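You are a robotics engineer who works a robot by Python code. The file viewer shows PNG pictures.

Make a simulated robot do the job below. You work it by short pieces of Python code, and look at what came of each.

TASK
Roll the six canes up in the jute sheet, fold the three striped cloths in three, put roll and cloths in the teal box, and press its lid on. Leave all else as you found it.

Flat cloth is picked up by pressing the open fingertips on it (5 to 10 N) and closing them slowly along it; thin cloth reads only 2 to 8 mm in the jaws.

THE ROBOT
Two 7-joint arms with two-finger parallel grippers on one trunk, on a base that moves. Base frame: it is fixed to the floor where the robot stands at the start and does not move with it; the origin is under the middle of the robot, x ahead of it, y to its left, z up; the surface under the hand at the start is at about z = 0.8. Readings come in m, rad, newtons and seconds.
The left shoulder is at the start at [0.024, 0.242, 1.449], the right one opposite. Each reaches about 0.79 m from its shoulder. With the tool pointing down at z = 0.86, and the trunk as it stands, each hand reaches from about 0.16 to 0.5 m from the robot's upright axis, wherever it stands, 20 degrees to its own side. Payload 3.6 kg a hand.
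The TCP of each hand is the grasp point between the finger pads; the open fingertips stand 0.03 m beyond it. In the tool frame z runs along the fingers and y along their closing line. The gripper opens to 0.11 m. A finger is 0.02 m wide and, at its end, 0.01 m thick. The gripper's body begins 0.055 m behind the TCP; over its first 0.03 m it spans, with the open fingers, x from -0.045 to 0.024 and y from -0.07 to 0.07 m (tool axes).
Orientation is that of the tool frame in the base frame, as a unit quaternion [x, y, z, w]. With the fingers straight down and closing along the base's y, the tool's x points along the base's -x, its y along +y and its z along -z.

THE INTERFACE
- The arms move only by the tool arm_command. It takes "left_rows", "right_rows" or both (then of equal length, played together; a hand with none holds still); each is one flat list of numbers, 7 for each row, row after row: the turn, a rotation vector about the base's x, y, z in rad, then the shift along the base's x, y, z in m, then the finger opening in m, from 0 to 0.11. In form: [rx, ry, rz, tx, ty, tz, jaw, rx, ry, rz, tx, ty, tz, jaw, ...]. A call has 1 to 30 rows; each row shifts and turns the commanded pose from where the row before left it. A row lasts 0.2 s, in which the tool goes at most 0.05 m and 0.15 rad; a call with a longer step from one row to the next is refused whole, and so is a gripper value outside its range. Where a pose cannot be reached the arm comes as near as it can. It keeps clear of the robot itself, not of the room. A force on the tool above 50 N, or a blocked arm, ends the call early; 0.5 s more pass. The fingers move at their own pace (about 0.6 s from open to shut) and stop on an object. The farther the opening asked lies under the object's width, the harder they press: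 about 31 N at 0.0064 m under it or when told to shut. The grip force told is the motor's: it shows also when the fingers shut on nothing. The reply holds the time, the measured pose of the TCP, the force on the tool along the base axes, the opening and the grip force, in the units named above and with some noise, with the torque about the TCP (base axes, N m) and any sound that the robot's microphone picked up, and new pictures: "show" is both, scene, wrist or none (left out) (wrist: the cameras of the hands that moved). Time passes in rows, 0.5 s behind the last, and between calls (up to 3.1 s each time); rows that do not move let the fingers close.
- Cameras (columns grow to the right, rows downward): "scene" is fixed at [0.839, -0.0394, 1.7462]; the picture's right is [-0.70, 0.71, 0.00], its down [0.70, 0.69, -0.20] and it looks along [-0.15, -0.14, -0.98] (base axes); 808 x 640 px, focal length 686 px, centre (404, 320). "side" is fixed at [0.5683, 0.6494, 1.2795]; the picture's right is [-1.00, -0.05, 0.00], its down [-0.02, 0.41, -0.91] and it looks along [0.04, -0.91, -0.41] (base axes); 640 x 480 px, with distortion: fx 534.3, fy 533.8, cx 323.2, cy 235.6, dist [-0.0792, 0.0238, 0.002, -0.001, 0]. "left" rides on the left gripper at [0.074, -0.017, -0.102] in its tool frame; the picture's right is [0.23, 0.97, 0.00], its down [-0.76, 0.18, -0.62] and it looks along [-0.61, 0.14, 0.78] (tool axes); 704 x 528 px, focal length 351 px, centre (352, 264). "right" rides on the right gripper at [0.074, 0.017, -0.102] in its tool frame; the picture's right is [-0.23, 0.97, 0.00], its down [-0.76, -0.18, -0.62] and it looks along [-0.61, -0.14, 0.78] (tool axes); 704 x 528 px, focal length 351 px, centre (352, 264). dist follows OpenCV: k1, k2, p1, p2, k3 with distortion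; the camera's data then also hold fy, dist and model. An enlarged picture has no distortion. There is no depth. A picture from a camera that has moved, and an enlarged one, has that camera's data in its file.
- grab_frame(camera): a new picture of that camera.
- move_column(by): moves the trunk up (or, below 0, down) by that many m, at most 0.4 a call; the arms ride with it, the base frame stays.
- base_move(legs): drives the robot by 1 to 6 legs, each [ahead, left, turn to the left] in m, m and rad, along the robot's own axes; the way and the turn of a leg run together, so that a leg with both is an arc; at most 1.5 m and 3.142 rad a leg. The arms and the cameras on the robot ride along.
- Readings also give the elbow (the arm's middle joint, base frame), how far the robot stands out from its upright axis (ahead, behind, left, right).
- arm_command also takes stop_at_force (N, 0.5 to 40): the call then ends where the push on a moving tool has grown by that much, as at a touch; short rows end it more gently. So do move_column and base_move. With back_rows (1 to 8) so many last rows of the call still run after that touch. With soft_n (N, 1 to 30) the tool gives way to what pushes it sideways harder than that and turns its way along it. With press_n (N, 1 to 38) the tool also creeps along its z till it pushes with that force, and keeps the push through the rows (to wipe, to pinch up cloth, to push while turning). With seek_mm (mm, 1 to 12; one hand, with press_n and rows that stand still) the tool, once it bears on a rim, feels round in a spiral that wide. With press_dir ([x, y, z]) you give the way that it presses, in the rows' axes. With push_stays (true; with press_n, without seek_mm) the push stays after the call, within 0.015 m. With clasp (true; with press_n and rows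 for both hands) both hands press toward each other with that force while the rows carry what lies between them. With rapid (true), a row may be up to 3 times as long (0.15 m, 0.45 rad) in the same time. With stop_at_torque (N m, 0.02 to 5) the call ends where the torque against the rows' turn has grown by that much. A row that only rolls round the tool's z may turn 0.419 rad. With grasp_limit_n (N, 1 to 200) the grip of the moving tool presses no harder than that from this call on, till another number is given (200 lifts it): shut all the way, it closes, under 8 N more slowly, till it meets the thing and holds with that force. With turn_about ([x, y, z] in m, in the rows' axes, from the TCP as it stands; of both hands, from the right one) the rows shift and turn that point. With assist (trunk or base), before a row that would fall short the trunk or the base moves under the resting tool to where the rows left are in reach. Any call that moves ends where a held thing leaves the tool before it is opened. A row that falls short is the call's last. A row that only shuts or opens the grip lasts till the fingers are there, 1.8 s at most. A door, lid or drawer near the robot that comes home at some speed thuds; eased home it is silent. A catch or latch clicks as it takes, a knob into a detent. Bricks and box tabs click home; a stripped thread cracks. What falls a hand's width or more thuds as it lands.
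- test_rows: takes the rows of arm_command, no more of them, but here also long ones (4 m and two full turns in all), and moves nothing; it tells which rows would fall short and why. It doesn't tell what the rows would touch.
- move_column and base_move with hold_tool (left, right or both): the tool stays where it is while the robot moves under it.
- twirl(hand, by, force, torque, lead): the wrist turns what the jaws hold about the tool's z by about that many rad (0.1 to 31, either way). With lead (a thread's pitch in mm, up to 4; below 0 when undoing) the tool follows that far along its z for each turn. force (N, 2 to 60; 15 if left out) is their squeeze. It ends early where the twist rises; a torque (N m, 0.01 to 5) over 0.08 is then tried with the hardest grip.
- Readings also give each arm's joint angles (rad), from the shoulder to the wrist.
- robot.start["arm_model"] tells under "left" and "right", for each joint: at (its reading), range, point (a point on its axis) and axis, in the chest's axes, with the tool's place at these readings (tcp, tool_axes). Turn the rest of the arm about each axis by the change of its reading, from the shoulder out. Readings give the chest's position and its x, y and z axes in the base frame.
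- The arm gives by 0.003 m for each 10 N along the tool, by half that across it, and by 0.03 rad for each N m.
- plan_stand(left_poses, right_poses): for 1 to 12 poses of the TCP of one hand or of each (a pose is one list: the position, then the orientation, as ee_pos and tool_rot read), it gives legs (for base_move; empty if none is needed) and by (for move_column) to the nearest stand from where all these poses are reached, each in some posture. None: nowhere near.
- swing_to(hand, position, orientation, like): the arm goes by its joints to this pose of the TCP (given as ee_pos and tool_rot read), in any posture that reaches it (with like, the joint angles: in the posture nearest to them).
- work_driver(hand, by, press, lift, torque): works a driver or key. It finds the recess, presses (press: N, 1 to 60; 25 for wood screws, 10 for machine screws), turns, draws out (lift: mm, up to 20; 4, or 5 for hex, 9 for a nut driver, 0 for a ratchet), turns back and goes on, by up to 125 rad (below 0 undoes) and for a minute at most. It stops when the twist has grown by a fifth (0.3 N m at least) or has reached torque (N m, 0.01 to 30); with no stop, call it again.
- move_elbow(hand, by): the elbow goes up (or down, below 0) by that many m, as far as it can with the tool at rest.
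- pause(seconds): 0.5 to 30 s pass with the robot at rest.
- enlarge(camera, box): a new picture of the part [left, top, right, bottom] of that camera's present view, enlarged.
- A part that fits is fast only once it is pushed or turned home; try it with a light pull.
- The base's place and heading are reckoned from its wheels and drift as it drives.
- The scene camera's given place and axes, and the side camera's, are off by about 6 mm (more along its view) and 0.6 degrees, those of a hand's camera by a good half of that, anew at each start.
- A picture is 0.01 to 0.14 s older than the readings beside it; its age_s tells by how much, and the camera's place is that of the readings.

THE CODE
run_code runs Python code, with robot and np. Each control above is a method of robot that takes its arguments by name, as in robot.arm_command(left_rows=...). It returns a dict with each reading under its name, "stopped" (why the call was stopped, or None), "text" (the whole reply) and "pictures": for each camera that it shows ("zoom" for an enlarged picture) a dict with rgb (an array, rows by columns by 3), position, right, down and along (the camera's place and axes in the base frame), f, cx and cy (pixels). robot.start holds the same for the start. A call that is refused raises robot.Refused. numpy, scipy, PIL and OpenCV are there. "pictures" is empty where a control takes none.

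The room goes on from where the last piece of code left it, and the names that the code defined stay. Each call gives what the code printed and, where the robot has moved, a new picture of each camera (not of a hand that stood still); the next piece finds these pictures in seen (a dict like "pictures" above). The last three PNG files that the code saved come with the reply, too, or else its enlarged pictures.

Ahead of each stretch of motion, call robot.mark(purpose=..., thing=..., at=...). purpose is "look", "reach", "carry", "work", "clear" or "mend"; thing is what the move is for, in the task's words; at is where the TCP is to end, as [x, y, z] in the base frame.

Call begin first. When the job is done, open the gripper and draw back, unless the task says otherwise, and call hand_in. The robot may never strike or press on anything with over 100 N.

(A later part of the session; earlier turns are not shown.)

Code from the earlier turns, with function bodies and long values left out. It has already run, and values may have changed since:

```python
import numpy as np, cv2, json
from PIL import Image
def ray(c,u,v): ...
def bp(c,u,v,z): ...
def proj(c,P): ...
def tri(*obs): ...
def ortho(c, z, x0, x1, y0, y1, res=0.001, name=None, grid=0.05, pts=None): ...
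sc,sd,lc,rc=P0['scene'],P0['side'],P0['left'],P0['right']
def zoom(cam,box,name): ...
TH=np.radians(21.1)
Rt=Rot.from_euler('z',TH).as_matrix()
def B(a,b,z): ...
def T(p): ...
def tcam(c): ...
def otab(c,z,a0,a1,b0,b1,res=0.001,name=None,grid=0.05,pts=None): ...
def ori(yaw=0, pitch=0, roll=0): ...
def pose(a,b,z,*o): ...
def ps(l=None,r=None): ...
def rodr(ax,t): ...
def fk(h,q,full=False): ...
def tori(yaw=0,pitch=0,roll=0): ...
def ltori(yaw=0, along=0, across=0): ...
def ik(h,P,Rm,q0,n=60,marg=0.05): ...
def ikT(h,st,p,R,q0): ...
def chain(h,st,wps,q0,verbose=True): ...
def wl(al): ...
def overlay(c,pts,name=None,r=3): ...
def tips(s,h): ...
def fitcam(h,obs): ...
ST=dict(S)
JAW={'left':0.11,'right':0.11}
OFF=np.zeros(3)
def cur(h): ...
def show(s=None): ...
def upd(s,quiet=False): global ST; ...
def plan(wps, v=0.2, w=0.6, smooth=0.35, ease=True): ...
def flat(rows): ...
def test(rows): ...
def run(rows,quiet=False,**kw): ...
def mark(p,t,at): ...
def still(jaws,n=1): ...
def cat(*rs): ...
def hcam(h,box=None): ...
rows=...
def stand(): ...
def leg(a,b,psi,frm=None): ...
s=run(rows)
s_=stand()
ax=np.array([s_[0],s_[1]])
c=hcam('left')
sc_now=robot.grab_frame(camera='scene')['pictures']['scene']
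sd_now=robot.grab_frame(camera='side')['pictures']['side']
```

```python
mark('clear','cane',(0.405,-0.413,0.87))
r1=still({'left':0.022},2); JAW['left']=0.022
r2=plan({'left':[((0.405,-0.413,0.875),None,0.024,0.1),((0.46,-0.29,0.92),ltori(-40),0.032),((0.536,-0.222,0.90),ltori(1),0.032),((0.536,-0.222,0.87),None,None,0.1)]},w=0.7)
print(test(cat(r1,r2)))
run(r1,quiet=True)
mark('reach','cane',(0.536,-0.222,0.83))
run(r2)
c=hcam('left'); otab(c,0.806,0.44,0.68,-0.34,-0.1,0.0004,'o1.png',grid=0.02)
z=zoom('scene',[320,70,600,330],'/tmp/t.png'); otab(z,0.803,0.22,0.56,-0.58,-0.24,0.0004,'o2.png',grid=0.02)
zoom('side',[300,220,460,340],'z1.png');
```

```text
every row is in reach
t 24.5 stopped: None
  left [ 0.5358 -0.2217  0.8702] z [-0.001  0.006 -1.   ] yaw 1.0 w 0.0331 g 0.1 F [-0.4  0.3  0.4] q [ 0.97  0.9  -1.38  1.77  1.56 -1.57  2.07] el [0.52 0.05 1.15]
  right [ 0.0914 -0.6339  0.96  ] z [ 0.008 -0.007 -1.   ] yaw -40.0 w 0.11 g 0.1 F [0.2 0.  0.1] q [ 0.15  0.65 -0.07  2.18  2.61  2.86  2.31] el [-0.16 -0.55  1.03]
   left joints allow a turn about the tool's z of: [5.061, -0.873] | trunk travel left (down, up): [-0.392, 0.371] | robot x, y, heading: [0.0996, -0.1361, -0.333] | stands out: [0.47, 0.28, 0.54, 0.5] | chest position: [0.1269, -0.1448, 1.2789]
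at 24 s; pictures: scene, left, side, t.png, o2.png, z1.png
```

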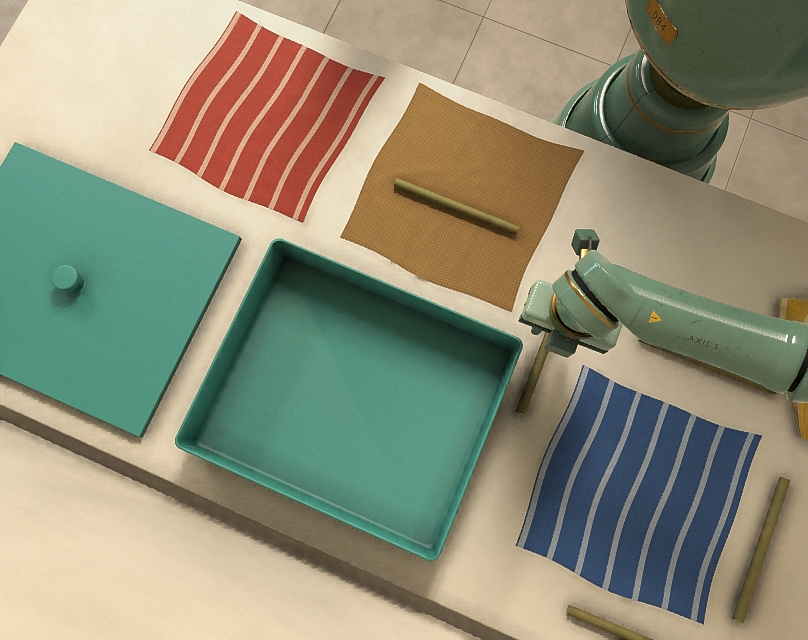

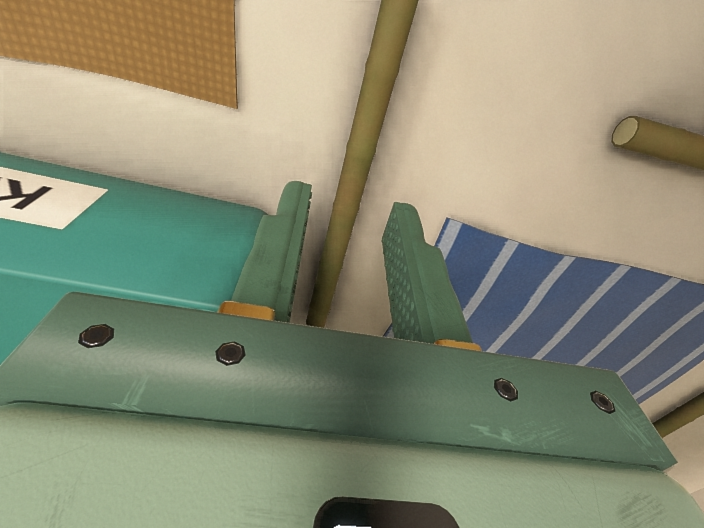

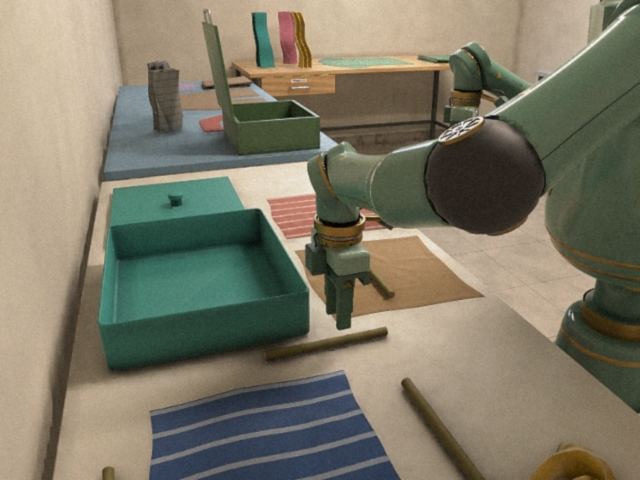

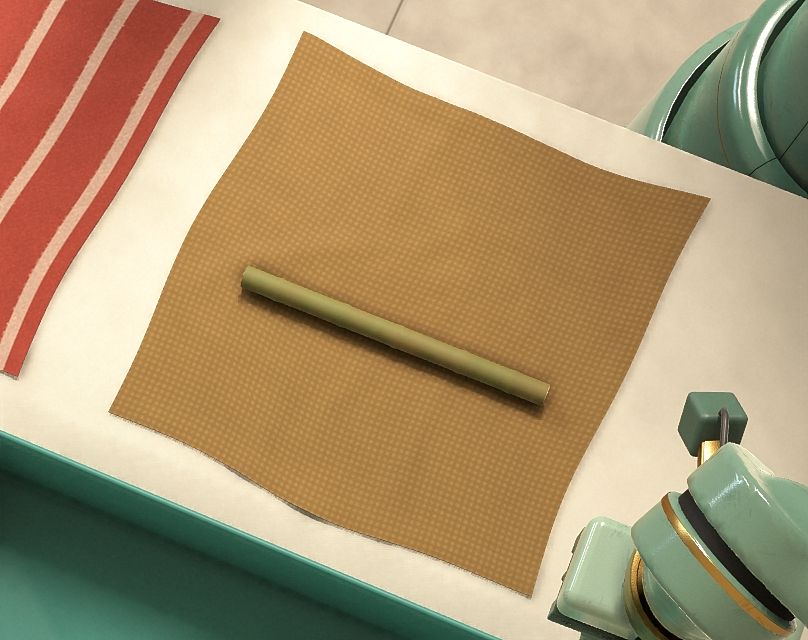

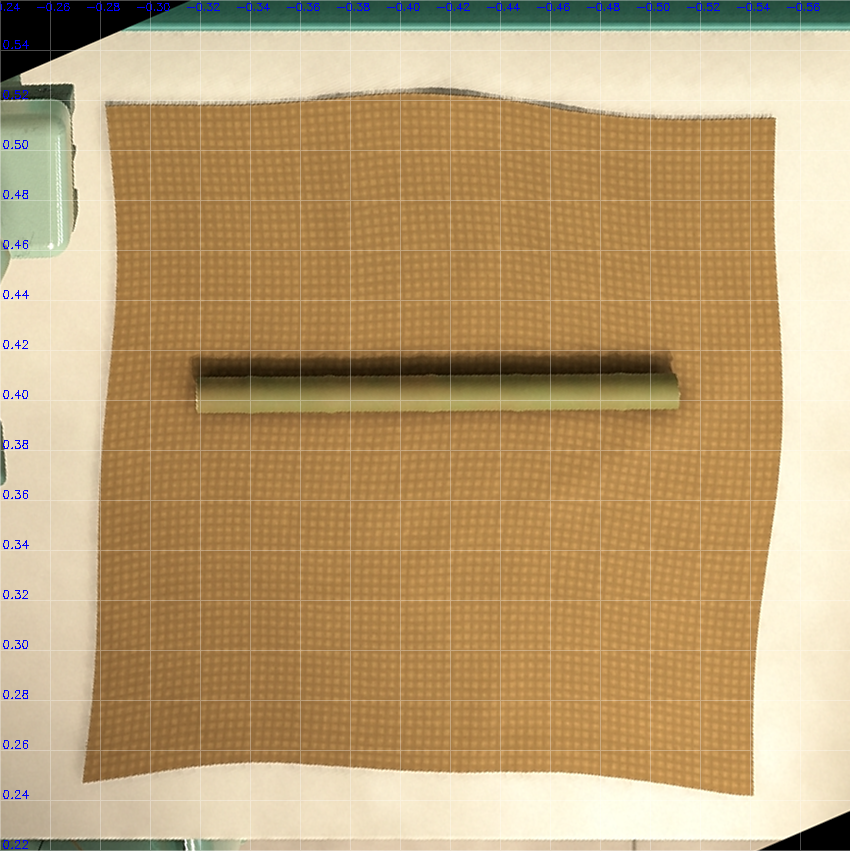

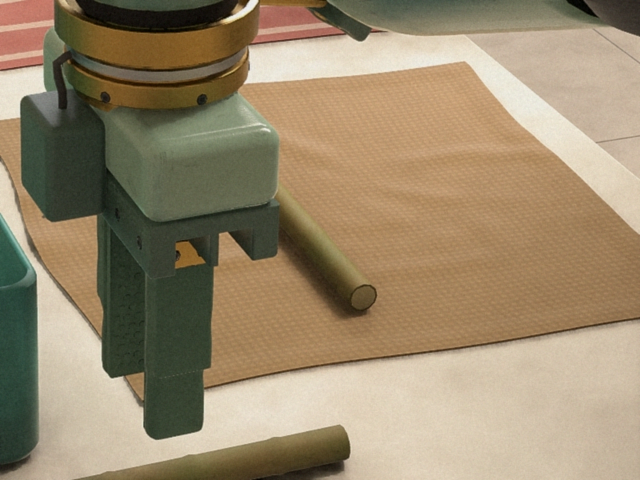

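View /workdir/runs/start0/o1.png

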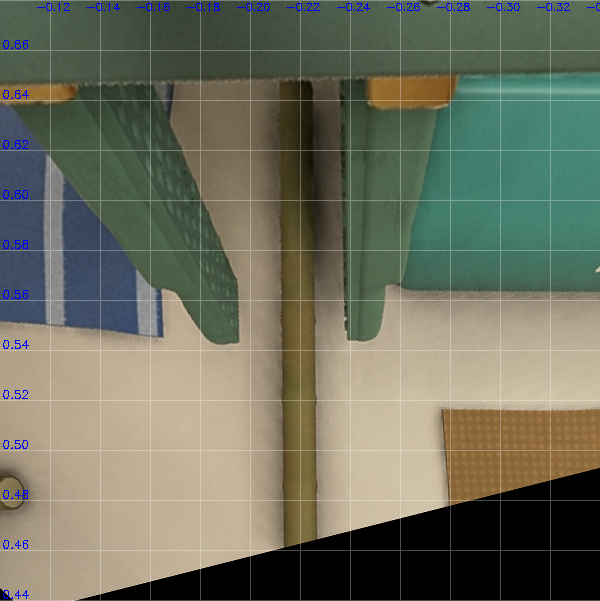

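```python
def zoom(cam,box,name=None):
    r=robot.enlarge(camera=cam,box=[int(x) for x in box]); c=r['pictures']['zoom']
    if name: Image.fromarray(c['rgb']).save(name)
    return c
def grip(h,n=18):
    j=JAW[h]; return run({h:np.array([[0,0,0,0,0,0,0.0]])},grasp_limit_n=n,quiet=True)
mark('reach','cane',(0.536,-0.2195,0.831))
run(plan({'left':[((0.536,-0.2195,0.831),ltori(0.6),0.028)]},v=0.07),quiet=True)
print(ST['left_wrist_force'])
grip('left'); print(ST['left_width'])
if 0.011<ST['left_width']<0.017:
    mark('carry','cane',(0.390,-0.398,0.845))
    run(plan({'left':[((0.53,-0.2195,0.875),None,None,0.12),((0.44,-0.26,0.92),ltori(-25),None),((0.390,-0.398,0.89),ltori(-90),None),((0.390,-0.398,0.846),None,None,0.07)]},w=0.7))
    zoom('side',[320,230,440,320],'z1.png')
```

```text
[-0.2, -0.2, 0.5]
0.0143
t 31.2 stopped: None
  left [ 0.3898 -0.3983  0.8459] z [-0.001 -0.006 -1.   ] yaw -90.0 w 0.0144 g 17.0 F [-0.2  0.1  0. ] q [ 1.    0.28 -1.48  1.49  1.48 -1.71  0.87] el [ 0.46 -0.12  1.09]
  right [ 0.0914 -0.634   0.9599] z [ 0.008 -0.007 -1.   ] yaw -40.0 w 0.11 g 0.1 F [ 0.1 -0.1  0. ] q [ 0.15  0.65 -0.07  2.18  2.61  2.86  2.31] el [-0.16 -0.55  1.03]
   left joints allow a turn about the tool's z of: [3.84, -2.094] | trunk travel left (down, up): [-0.392, 0.371] | robot x, y, heading: [0.0996, -0.1361, -0.333] | stands out: [0.48, 0.28, 0.36, 0.5] | chest position: [0.1269, -0.145, 1.2788]
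at 31 s; pictures: scene, left, side, z1.png
```

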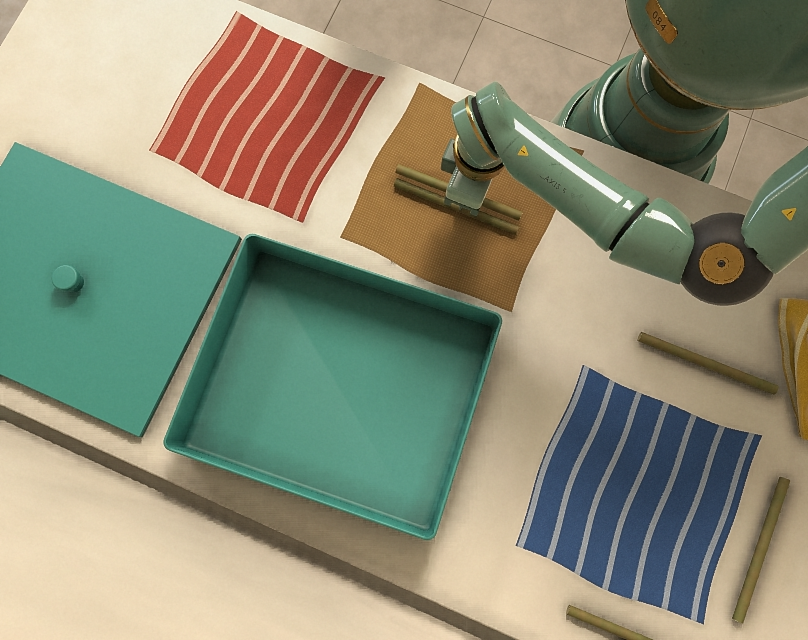

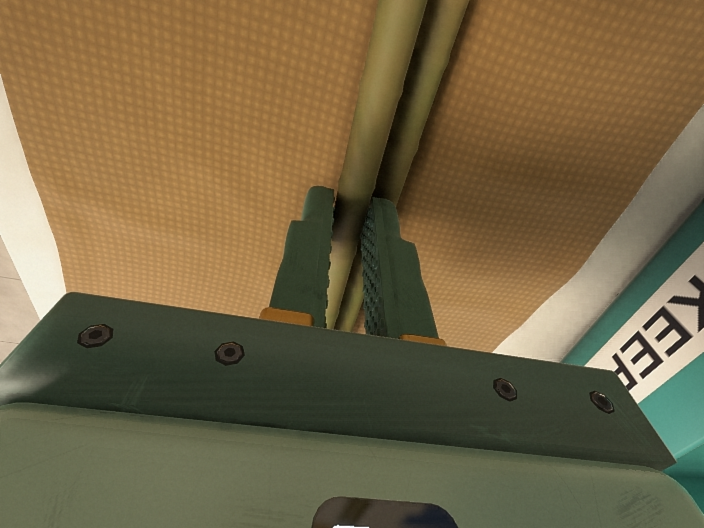

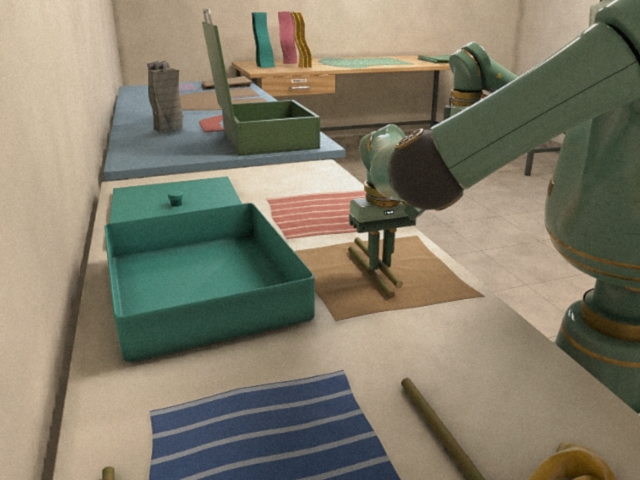

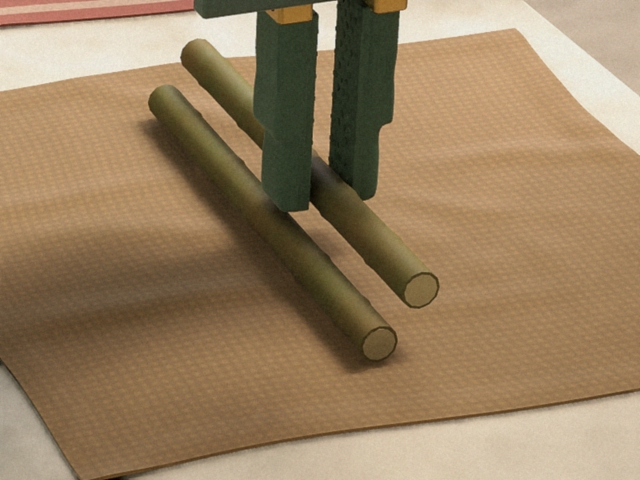

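```python
sc_now=seen['scene']
bx=np.array([T(bp(sc_now,u,v,0.878)) for u,v in [(500,318),(431,538),(166,445),(248,236)]]); print(bx.round(3),bx.mean(0).round(3))
bx0=np.array([T(bp(sc,u,v,0.878)) for u,v in [(521,342),(436,558),(177,442),(276,240)]]); print(bx0.mean(0).round(3))
mark('clear','cane',(0.39,-0.398,0.88))
run(still({'left':0.021},2),quiet=True)
mark('reach','cane',(0.479,-0.008,0.83))
run(plan({'left':[((0.39,-0.398,0.89),None,0.024,0.1),((0.42,-0.25,0.93),None,0.032),((0.479,-0.008,0.90),ltori(-89),0.032),((0.479,-0.008,0.868),None,None,0.1)]},w=0.7))
c=hcam('left'); otab(c,0.806,0.40,0.58,-0.14,0.12,0.0004,'o1.png',grid=0.02)
z=zoom('scene',[320,70,600,330]); otab(z,0.807,0.32,0.48,-0.58,-0.24,0.0004,'o2.png',grid=0.02)
zoom('side',[320,230,440,320],'z1.png');
```

```text
[[ 0.551 -0.298  0.878]
 [ 0.837 -0.274  0.878]
 [ 0.866 -0.62   0.878]
 [ 0.58  -0.645  0.878]] [ 0.709 -0.459  0.878]
[ 0.713 -0.434  0.878]
t 35.4 stopped: None
  left [ 0.4784 -0.0077  0.8682] z [ 0.001 -0.002 -1.   ] yaw -89.1 w 0.0314 g 0.1 F [-0.5  0.2  0.4] q [ 0.68  1.54 -1.48  2.2   1.23 -1.08  0.32] el [0.46 0.21 1.25]
  right [ 0.0915 -0.6338  0.96  ] z [ 0.008 -0.007 -1.   ] yaw -40.0 w 0.11 g 0.1 F [ 0.2 -0.2  0. ] q [ 0.15  0.65 -0.07  2.18  2.61  2.86  2.31] el [-0.16 -0.55  1.03]
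   left joints allow a turn about the tool's z of: [3.316, -2.618] | trunk travel left (down, up): [-0.392, 0.371] | robot x, y, heading: [0.0996, -0.1361, -0.333] | stands out: [0.4, 0.28, 0.62, 0.5] | chest position: [0.1269, -0.1447, 1.2789]
at 35 s; pictures: scene, left, side, o1.png, o2.png, z1.png
```

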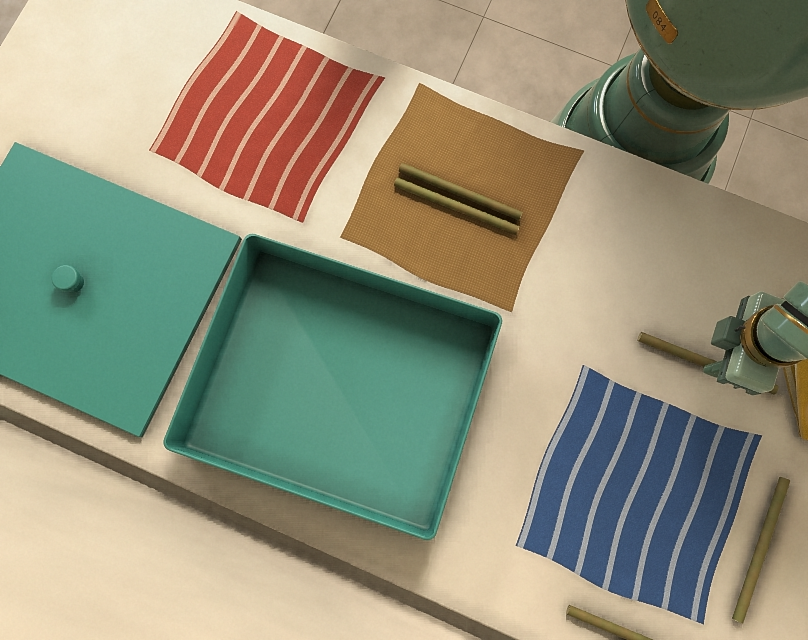

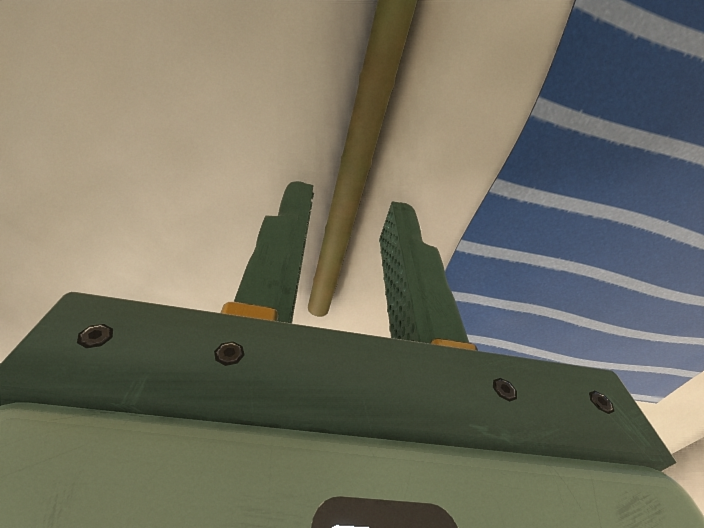

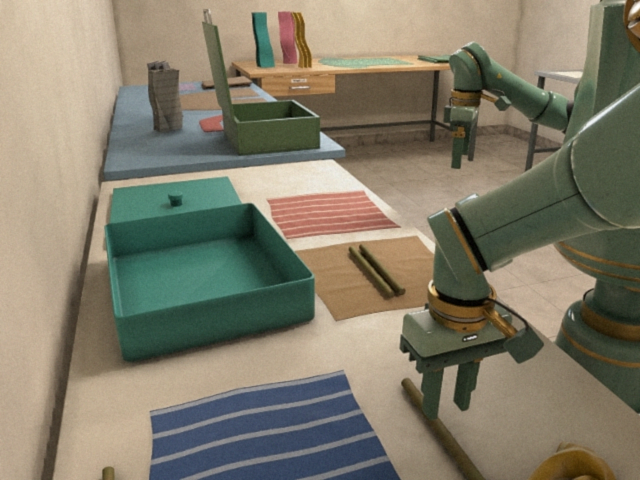

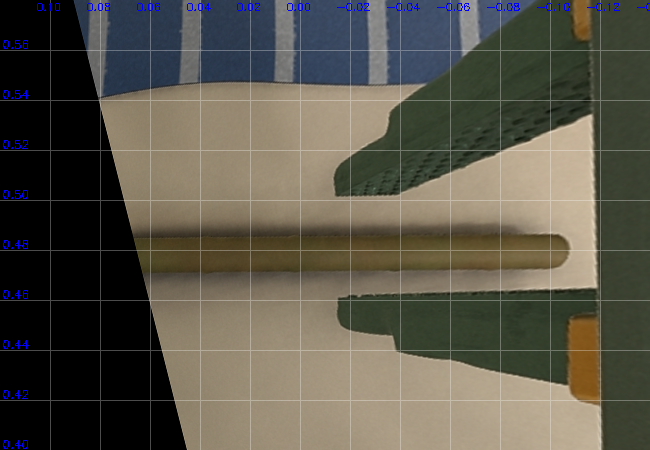

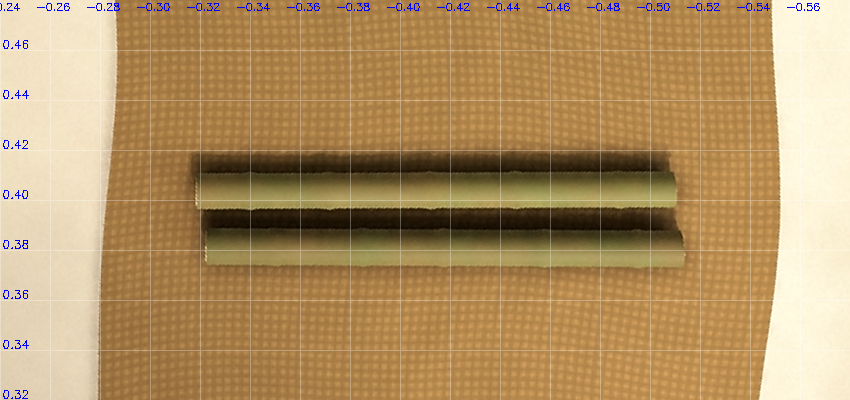

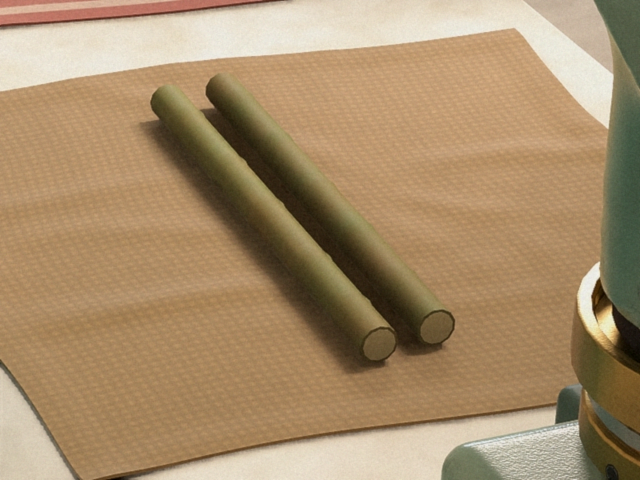

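```python
mark('reach','cane',(0.479,-0.009,0.831))
run(plan({'left':[((0.479,-0.009,0.831),ltori(-89.5),0.028)]},v=0.07),quiet=True)
print(ST['left_wrist_force'])
grip('left'); print(ST['left_width'])
if 0.011<ST['left_width']<0.017:
    mark('carry','cane',(0.364,-0.414,0.833))
    run(plan({'left':[((0.475,-0.012,0.87),None,None,0.12),((0.39,-0.22,0.90),ltori(-90),None),((0.352,-0.414,0.88),None,None),((0.352,-0.414,0.8335),None,None,0.06),((0.3645,-0.414,0.833),None,None,0.015)]},w=0.7))
    zoom('side',[320,230,440,320],'z1.png')
```

```text
[-0.2, 0.0, 0.6]
0.0151
t 42.6 stopped: None
  left [ 0.3648 -0.4145  0.8328] z [ 0.002 -0.006 -1.   ] yaw -89.9 w 0.0149 g 17.8 F [-0.8  0.4  0.2] q [ 0.96  0.2  -1.47  1.42  1.42 -1.71  0.89] el [ 0.44 -0.14  1.08]
  right [ 0.0914 -0.634   0.9598] z [ 0.008 -0.007 -1.   ] yaw -40.0 w 0.11 g 0.2 F [ 0.1 -0.   0. ] q [ 0.14  0.65 -0.07  2.18  2.61  2.85  2.31] el [-0.16 -0.55  1.03]
   left joints allow a turn about the tool's z of: [3.84, -2.094] | trunk travel left (down, up): [-0.392, 0.371] | robot x, y, heading: [0.0996, -0.1361, -0.333] | stands out: [0.47, 0.28, 0.34, 0.5] | chest position: [0.1268, -0.145, 1.2792]
at 43 s; pictures: scene, left, side, z1.png
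```

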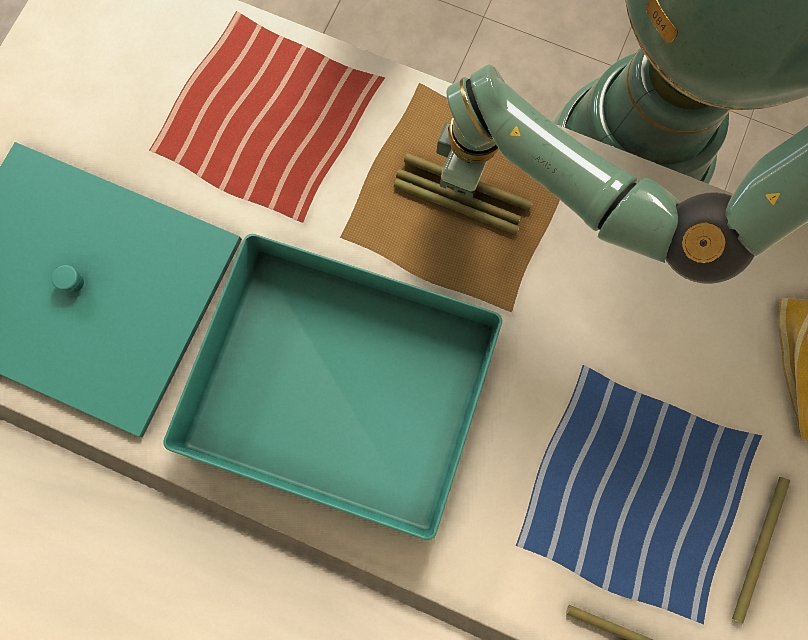

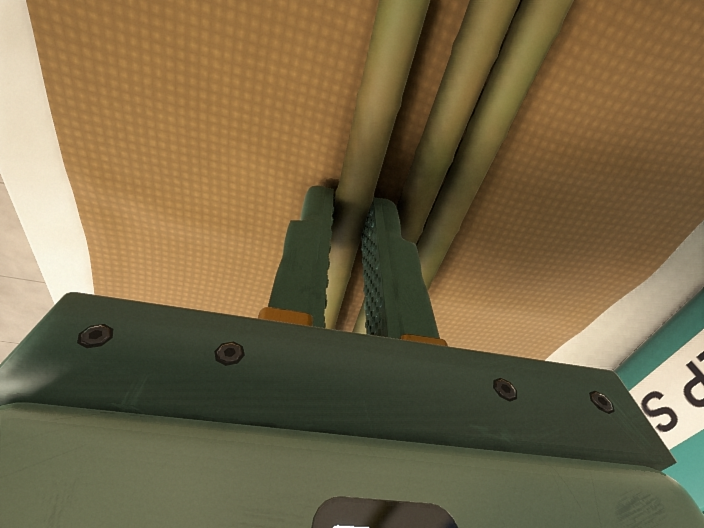

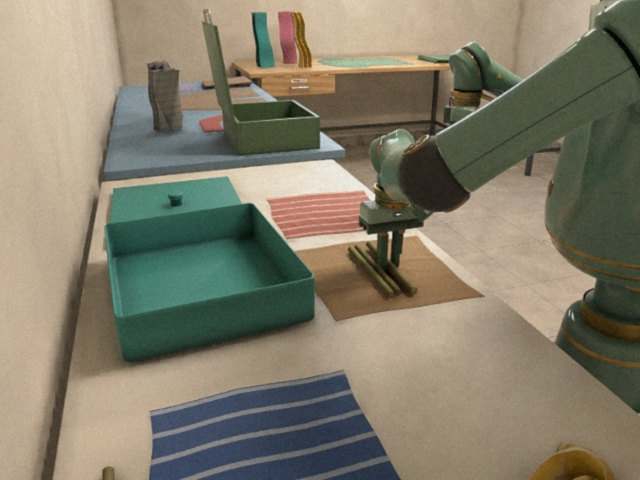

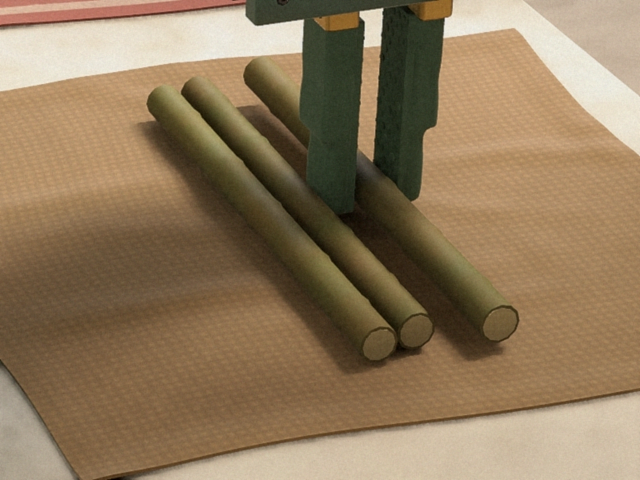

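```python
mark('clear','cane',(0.363,-0.414,0.88))
run({'left':np.array([list(np.r_[0,0,0,Rt@[-0.0018,0,-0.0008],0.0195]),[0,0,0,0,0,0,0.0195]])},quiet=True)
mark('reach','cane',(0.685,0.137,0.83))
rows=plan({'left':[((0.363,-0.414,0.87),None,0.0195,0.07),((0.42,-0.25,0.94),ltori(-70),0.032),((0.685,0.137,0.91),ltori(-1),0.032),((0.685,0.137,0.868),None,None,0.1)]},v=0.23,w=0.7)
print(test(rows)); run(rows)
c=hcam('left'); otab(c,0.806,0.56,0.86,0.0,0.34,0.0004,'o1.png',grid=0.02)
z=zoom('scene',[320,70,600,330]); otab(z,0.807,0.32,0.48,-0.58,-0.24,0.0004,'o2.png',grid=0.02)
```

```text
every row is in reach
t 48.0 stopped: None
  left [0.6857 0.1376 0.8682] z [ 0.     0.002 -1.   ] yaw -1.1 w 0.0325 g 0.0 F [-0.1  0.1  0.1] q [ 0.72  1.48 -1.35  1.26  2.02 -1.03  0.67] el [0.47 0.2  1.24]
  right [ 0.0915 -0.6337  0.96  ] z [ 0.008 -0.007 -1.   ] yaw -40.0 w 0.11 g 0.1 F [ 0.2  0.  -0.2] q [ 0.14  0.65 -0.07  2.18  2.61  2.85  2.31] el [-0.16 -0.55  1.03]
   left joints allow a turn about the tool's z of: [3.665, -2.269] | trunk travel left (down, up): [-0.392, 0.371] | robot x, y, heading: [0.0996, -0.1361, -0.333] | stands out: [0.4, 0.28, 0.7, 0.5] | chest position: [0.1268, -0.1446, 1.2792]
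at 48 s; pictures: scene, left, side, o1.png, o2.png
```

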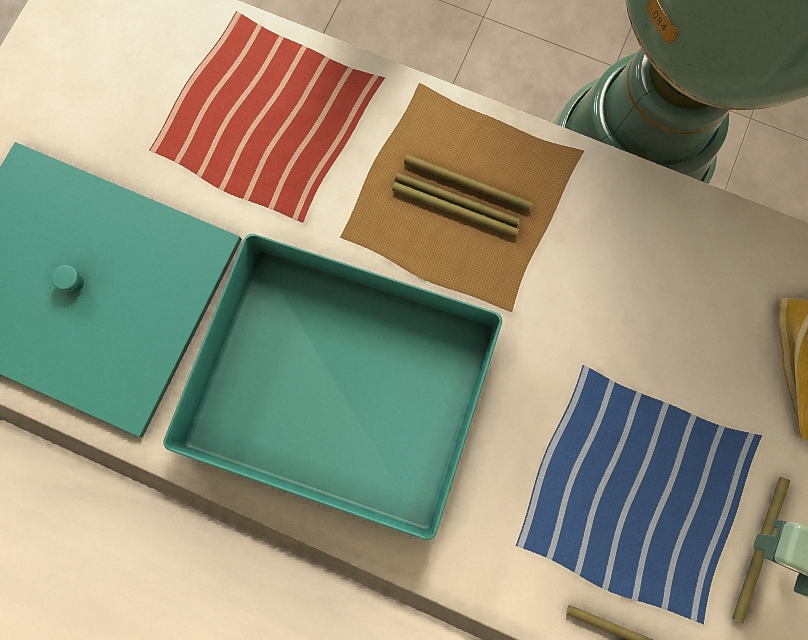

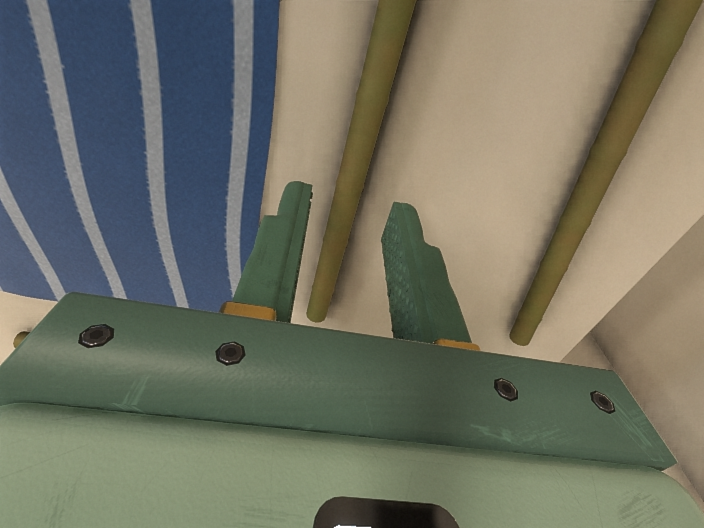

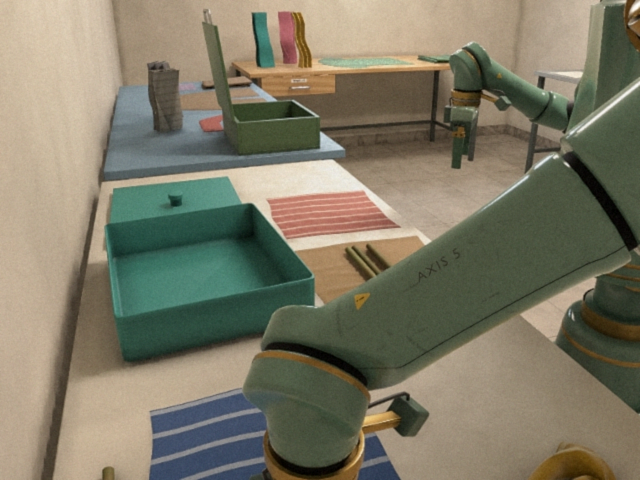

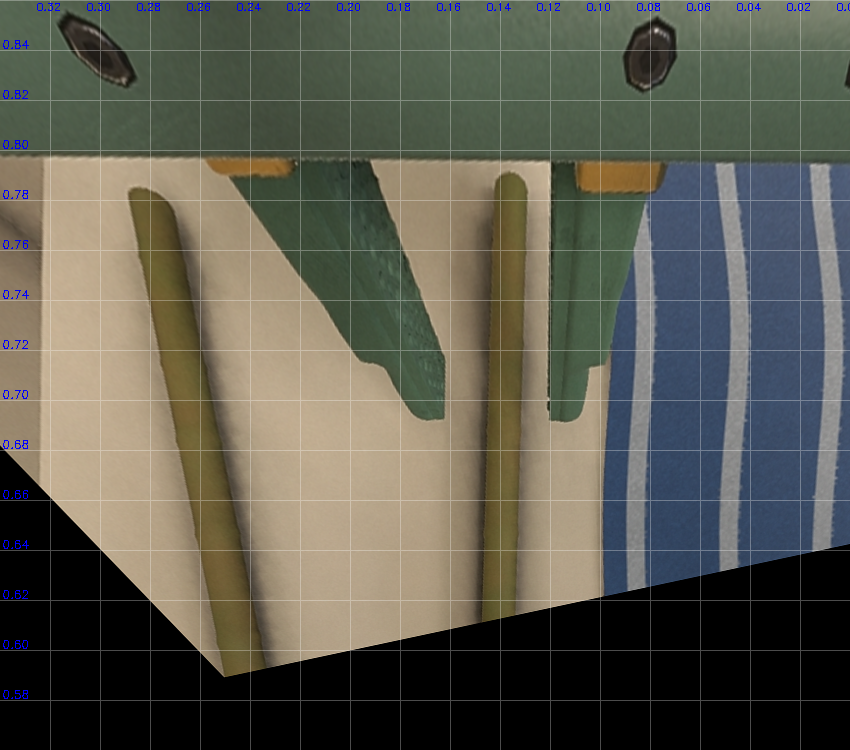

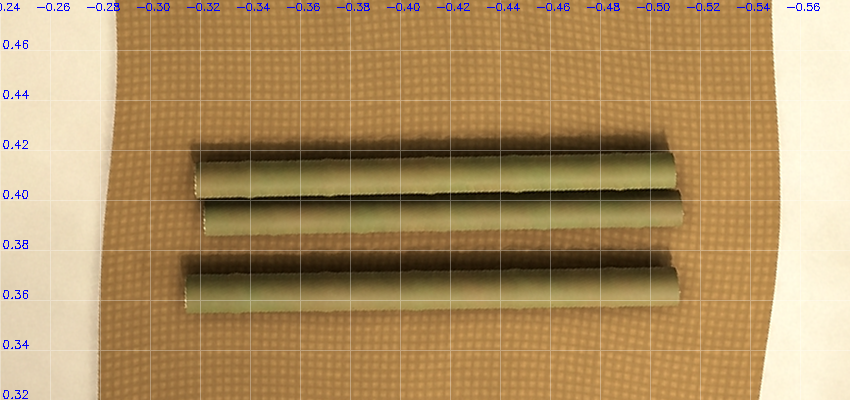

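```python
mark('reach','cane',(0.687,0.1385,0.831))
run(plan({'left':[((0.687,0.1385,0.831),ltori(-1.5),0.028)]},v=0.07),quiet=True)
print(ST['left_wrist_force'])
grip('left'); print(ST['left_width'])
if 0.011<ST['left_width']<0.018:
    mark('carry','cane',(0.3805,-0.414,0.845))
    run(plan({'left':[((0.68,0.135,0.89),None,None,0.12),((0.44,-0.12,0.94),ltori(-60),None),((0.3805,-0.414,0.90),ltori(-89),None),((0.3805,-0.414,0.8455),None,None,0.06)]},v=0.22,w=0.7))
    zoom('side',[320,230,440,320],'z1.png')
```

```text
[-0.4, -0.1, 0.7]
0.0142
t 55.8 stopped: None
  left [ 0.3802 -0.4142  0.8451] z [ 0.004  0.001 -1.   ] yaw -88.7 w 0.0142 g 16.2 F [-0.2  0.1  0.4] q [ 0.97  0.22 -1.43  1.43  1.46 -1.76  0.9 ] el [ 0.45 -0.14  1.08]
  right [ 0.0914 -0.634   0.9599] z [ 0.008 -0.007 -1.   ] yaw -40.0 w 0.11 g 0.1 F [0.1 0.4 0. ] q [ 0.15  0.65 -0.07  2.18  2.61  2.86  2.31] el [-0.16 -0.55  1.03]
   left joints allow a turn about the tool's z of: [3.84, -2.094] | trunk travel left (down, up): [-0.392, 0.371] | robot x, y, heading: [0.0996, -0.1361, -0.333] | stands out: [0.48, 0.28, 0.35, 0.5] | chest position: [0.1269, -0.145, 1.279]
at 56 s; pictures: scene, left, side, z1.png
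```

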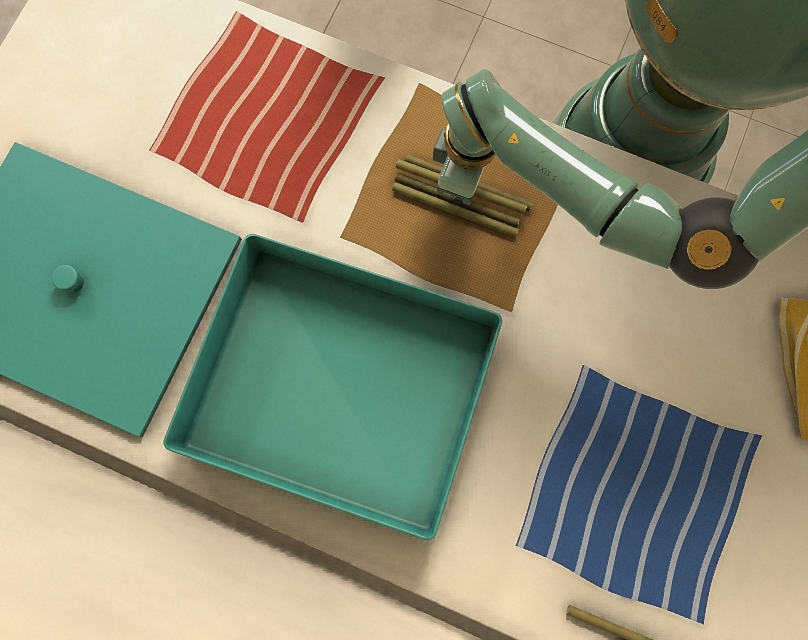

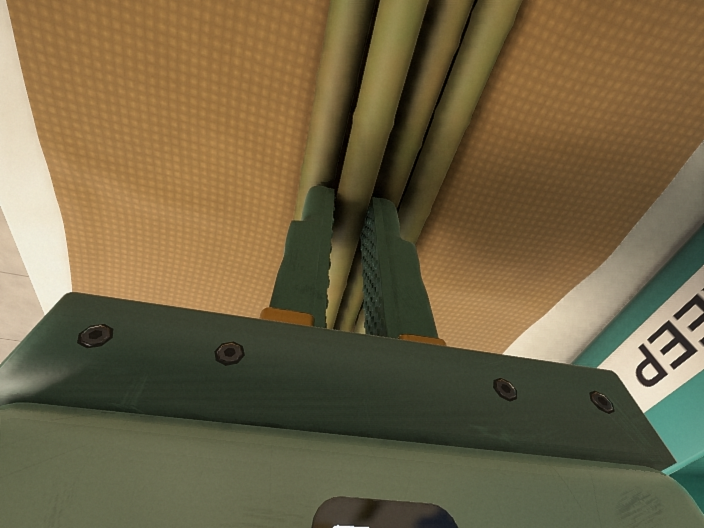

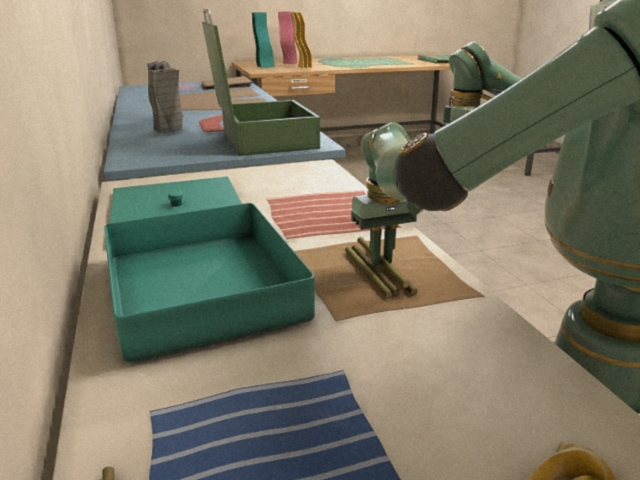

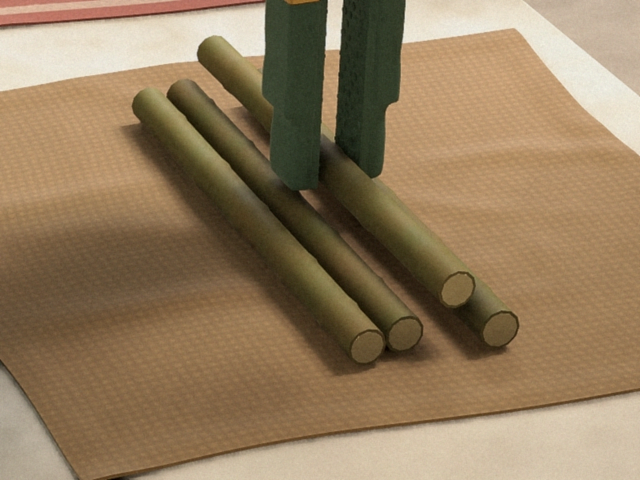

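```python
mark('clear','cane',(0.3805,-0.414,0.88))
run(still({'left':0.020},2),quiet=True)
mark('reach','cane',(0.684,0.261,0.83))
rows=plan({'left':[((0.3805,-0.414,0.88),None,0.022,0.1),((0.44,-0.22,0.94),ltori(-66),0.032),((0.684,0.261,0.91),ltori(11.5),0.032),((0.684,0.261,0.868),None,None,0.1)]},v=0.24,w=0.7)
print(test(rows)); run(rows)
c=hcam('left'); otab(c,0.806,0.56,0.86,0.1,0.36,0.0004,'o1.png',grid=0.02)
z=zoom('scene',[320,70,600,330]); otab(z,0.807,0.32,0.48,-0.58,-0.24,0.0004,'o2.png',grid=0.02)
```

```text
every row is in reach
t 61.1 stopped: None
  left [0.6847 0.2616 0.8674] z [-0.006  0.001 -1.   ] yaw 11.4 w 0.0315 g 0.0 F [-0.1  0.4  1. ] q [ 0.64  1.48 -1.47  0.88  2.46 -1.01  0.33] el [0.46 0.21 1.23]
  right [ 0.0915 -0.6337  0.96  ] z [ 0.008 -0.007 -1.   ] yaw -40.0 w 0.11 g 0.1 F [ 0.1  0.4 -0.2] q [ 0.15  0.65 -0.07  2.18  2.61  2.86  2.31] el [-0.16 -0.55  1.03]
   left joints allow a turn about the tool's z of: [3.316, -2.618] | trunk travel left (down, up): [-0.392, 0.371] | robot x, y, heading: [0.0996, -0.1361, -0.333] | stands out: [0.4, 0.28, 0.8, 0.5] | chest position: [0.1269, -0.1445, 1.279]
at 61 s; pictures: scene, left, side, o1.png, o2.png
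```

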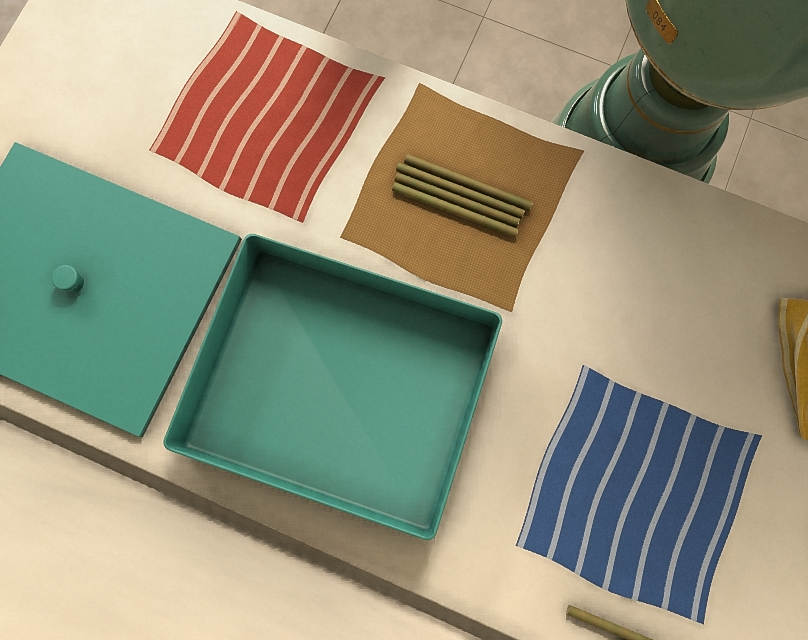

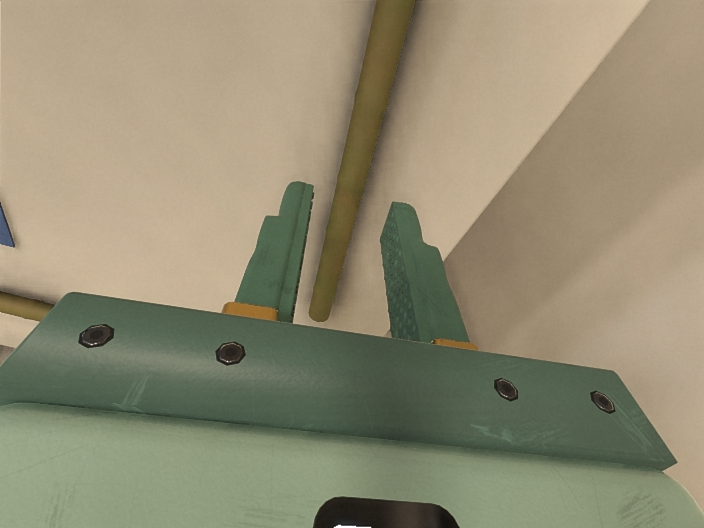

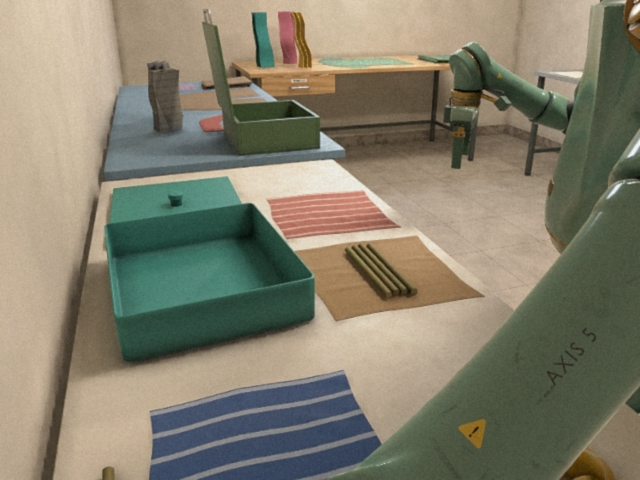

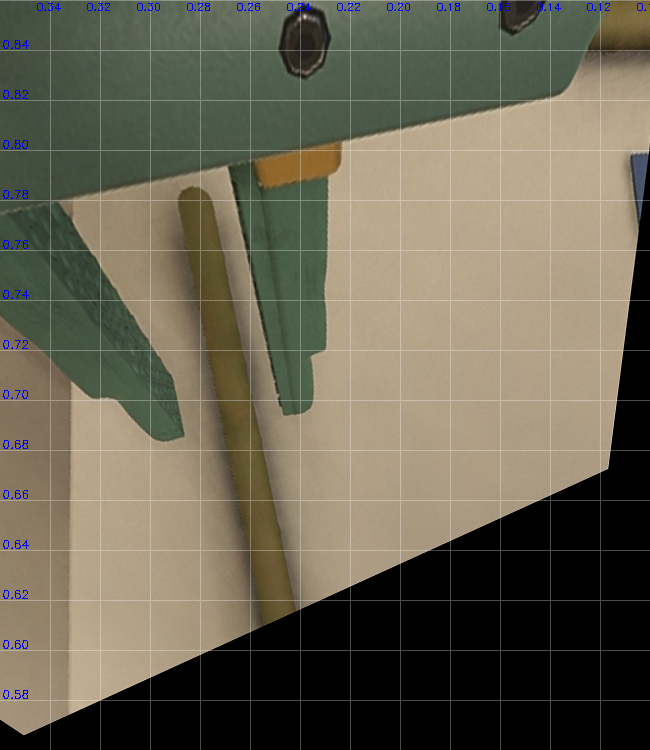

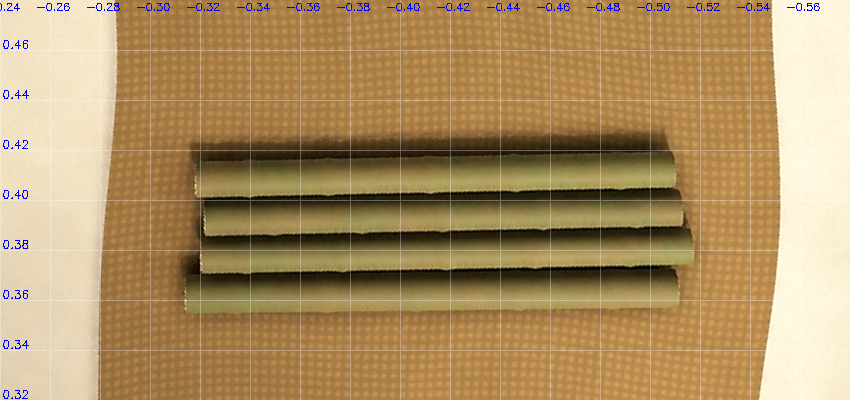

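```python
mark('reach','cane',(0.685,0.263,0.831))
run(plan({'left':[((0.685,0.263,0.831),ltori(11.3),0.028)]},v=0.07),quiet=True)
print(ST['left_wrist_force'])
grip('left'); print(ST['left_width'])
if 0.011<ST['left_width']<0.018:
    mark('carry','cane',(0.4032,-0.413,0.845))
    run(plan({'left':[((0.678,0.255,0.89),None,None,0.12),((0.44,-0.12,0.94),ltori(-60),None),((0.4032,-0.413,0.90),ltori(-89),None),((0.4032,-0.413,0.8448),None,None,0.06)]},v=0.23,w=0.7))
    zoom('side',[320,230,440,320],'z1.png')
```

```text
[0.0, -0.4, 0.4]
0.0147
t 69.3 stopped: None
  left [ 0.4039 -0.4136  0.8451] z [-0.004 -0.001 -1.   ] yaw -89.1 w 0.0147 g 16.0 F [-0.3  0.   0.6] q [ 0.97  0.24 -1.39  1.38  1.47 -1.74  0.81] el [ 0.45 -0.13  1.09]
  right [ 0.0915 -0.634   0.9598] z [ 0.008 -0.007 -1.   ] yaw -40.0 w 0.11 g 0.0 F [ 0.3  0.2 -0.1] q [ 0.14  0.65 -0.07  2.18  2.61  2.86  2.31] el [-0.16 -0.55  1.03]
   left joints allow a turn about the tool's z of: [3.665, -2.269] | trunk travel left (down, up): [-0.392, 0.371] | robot x, y, heading: [0.0996, -0.1361, -0.333] | stands out: [0.5, 0.28, 0.36, 0.5] | chest position: [0.1269, -0.145, 1.2791]
at 69 s; pictures: scene, left, side, z1.png
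```

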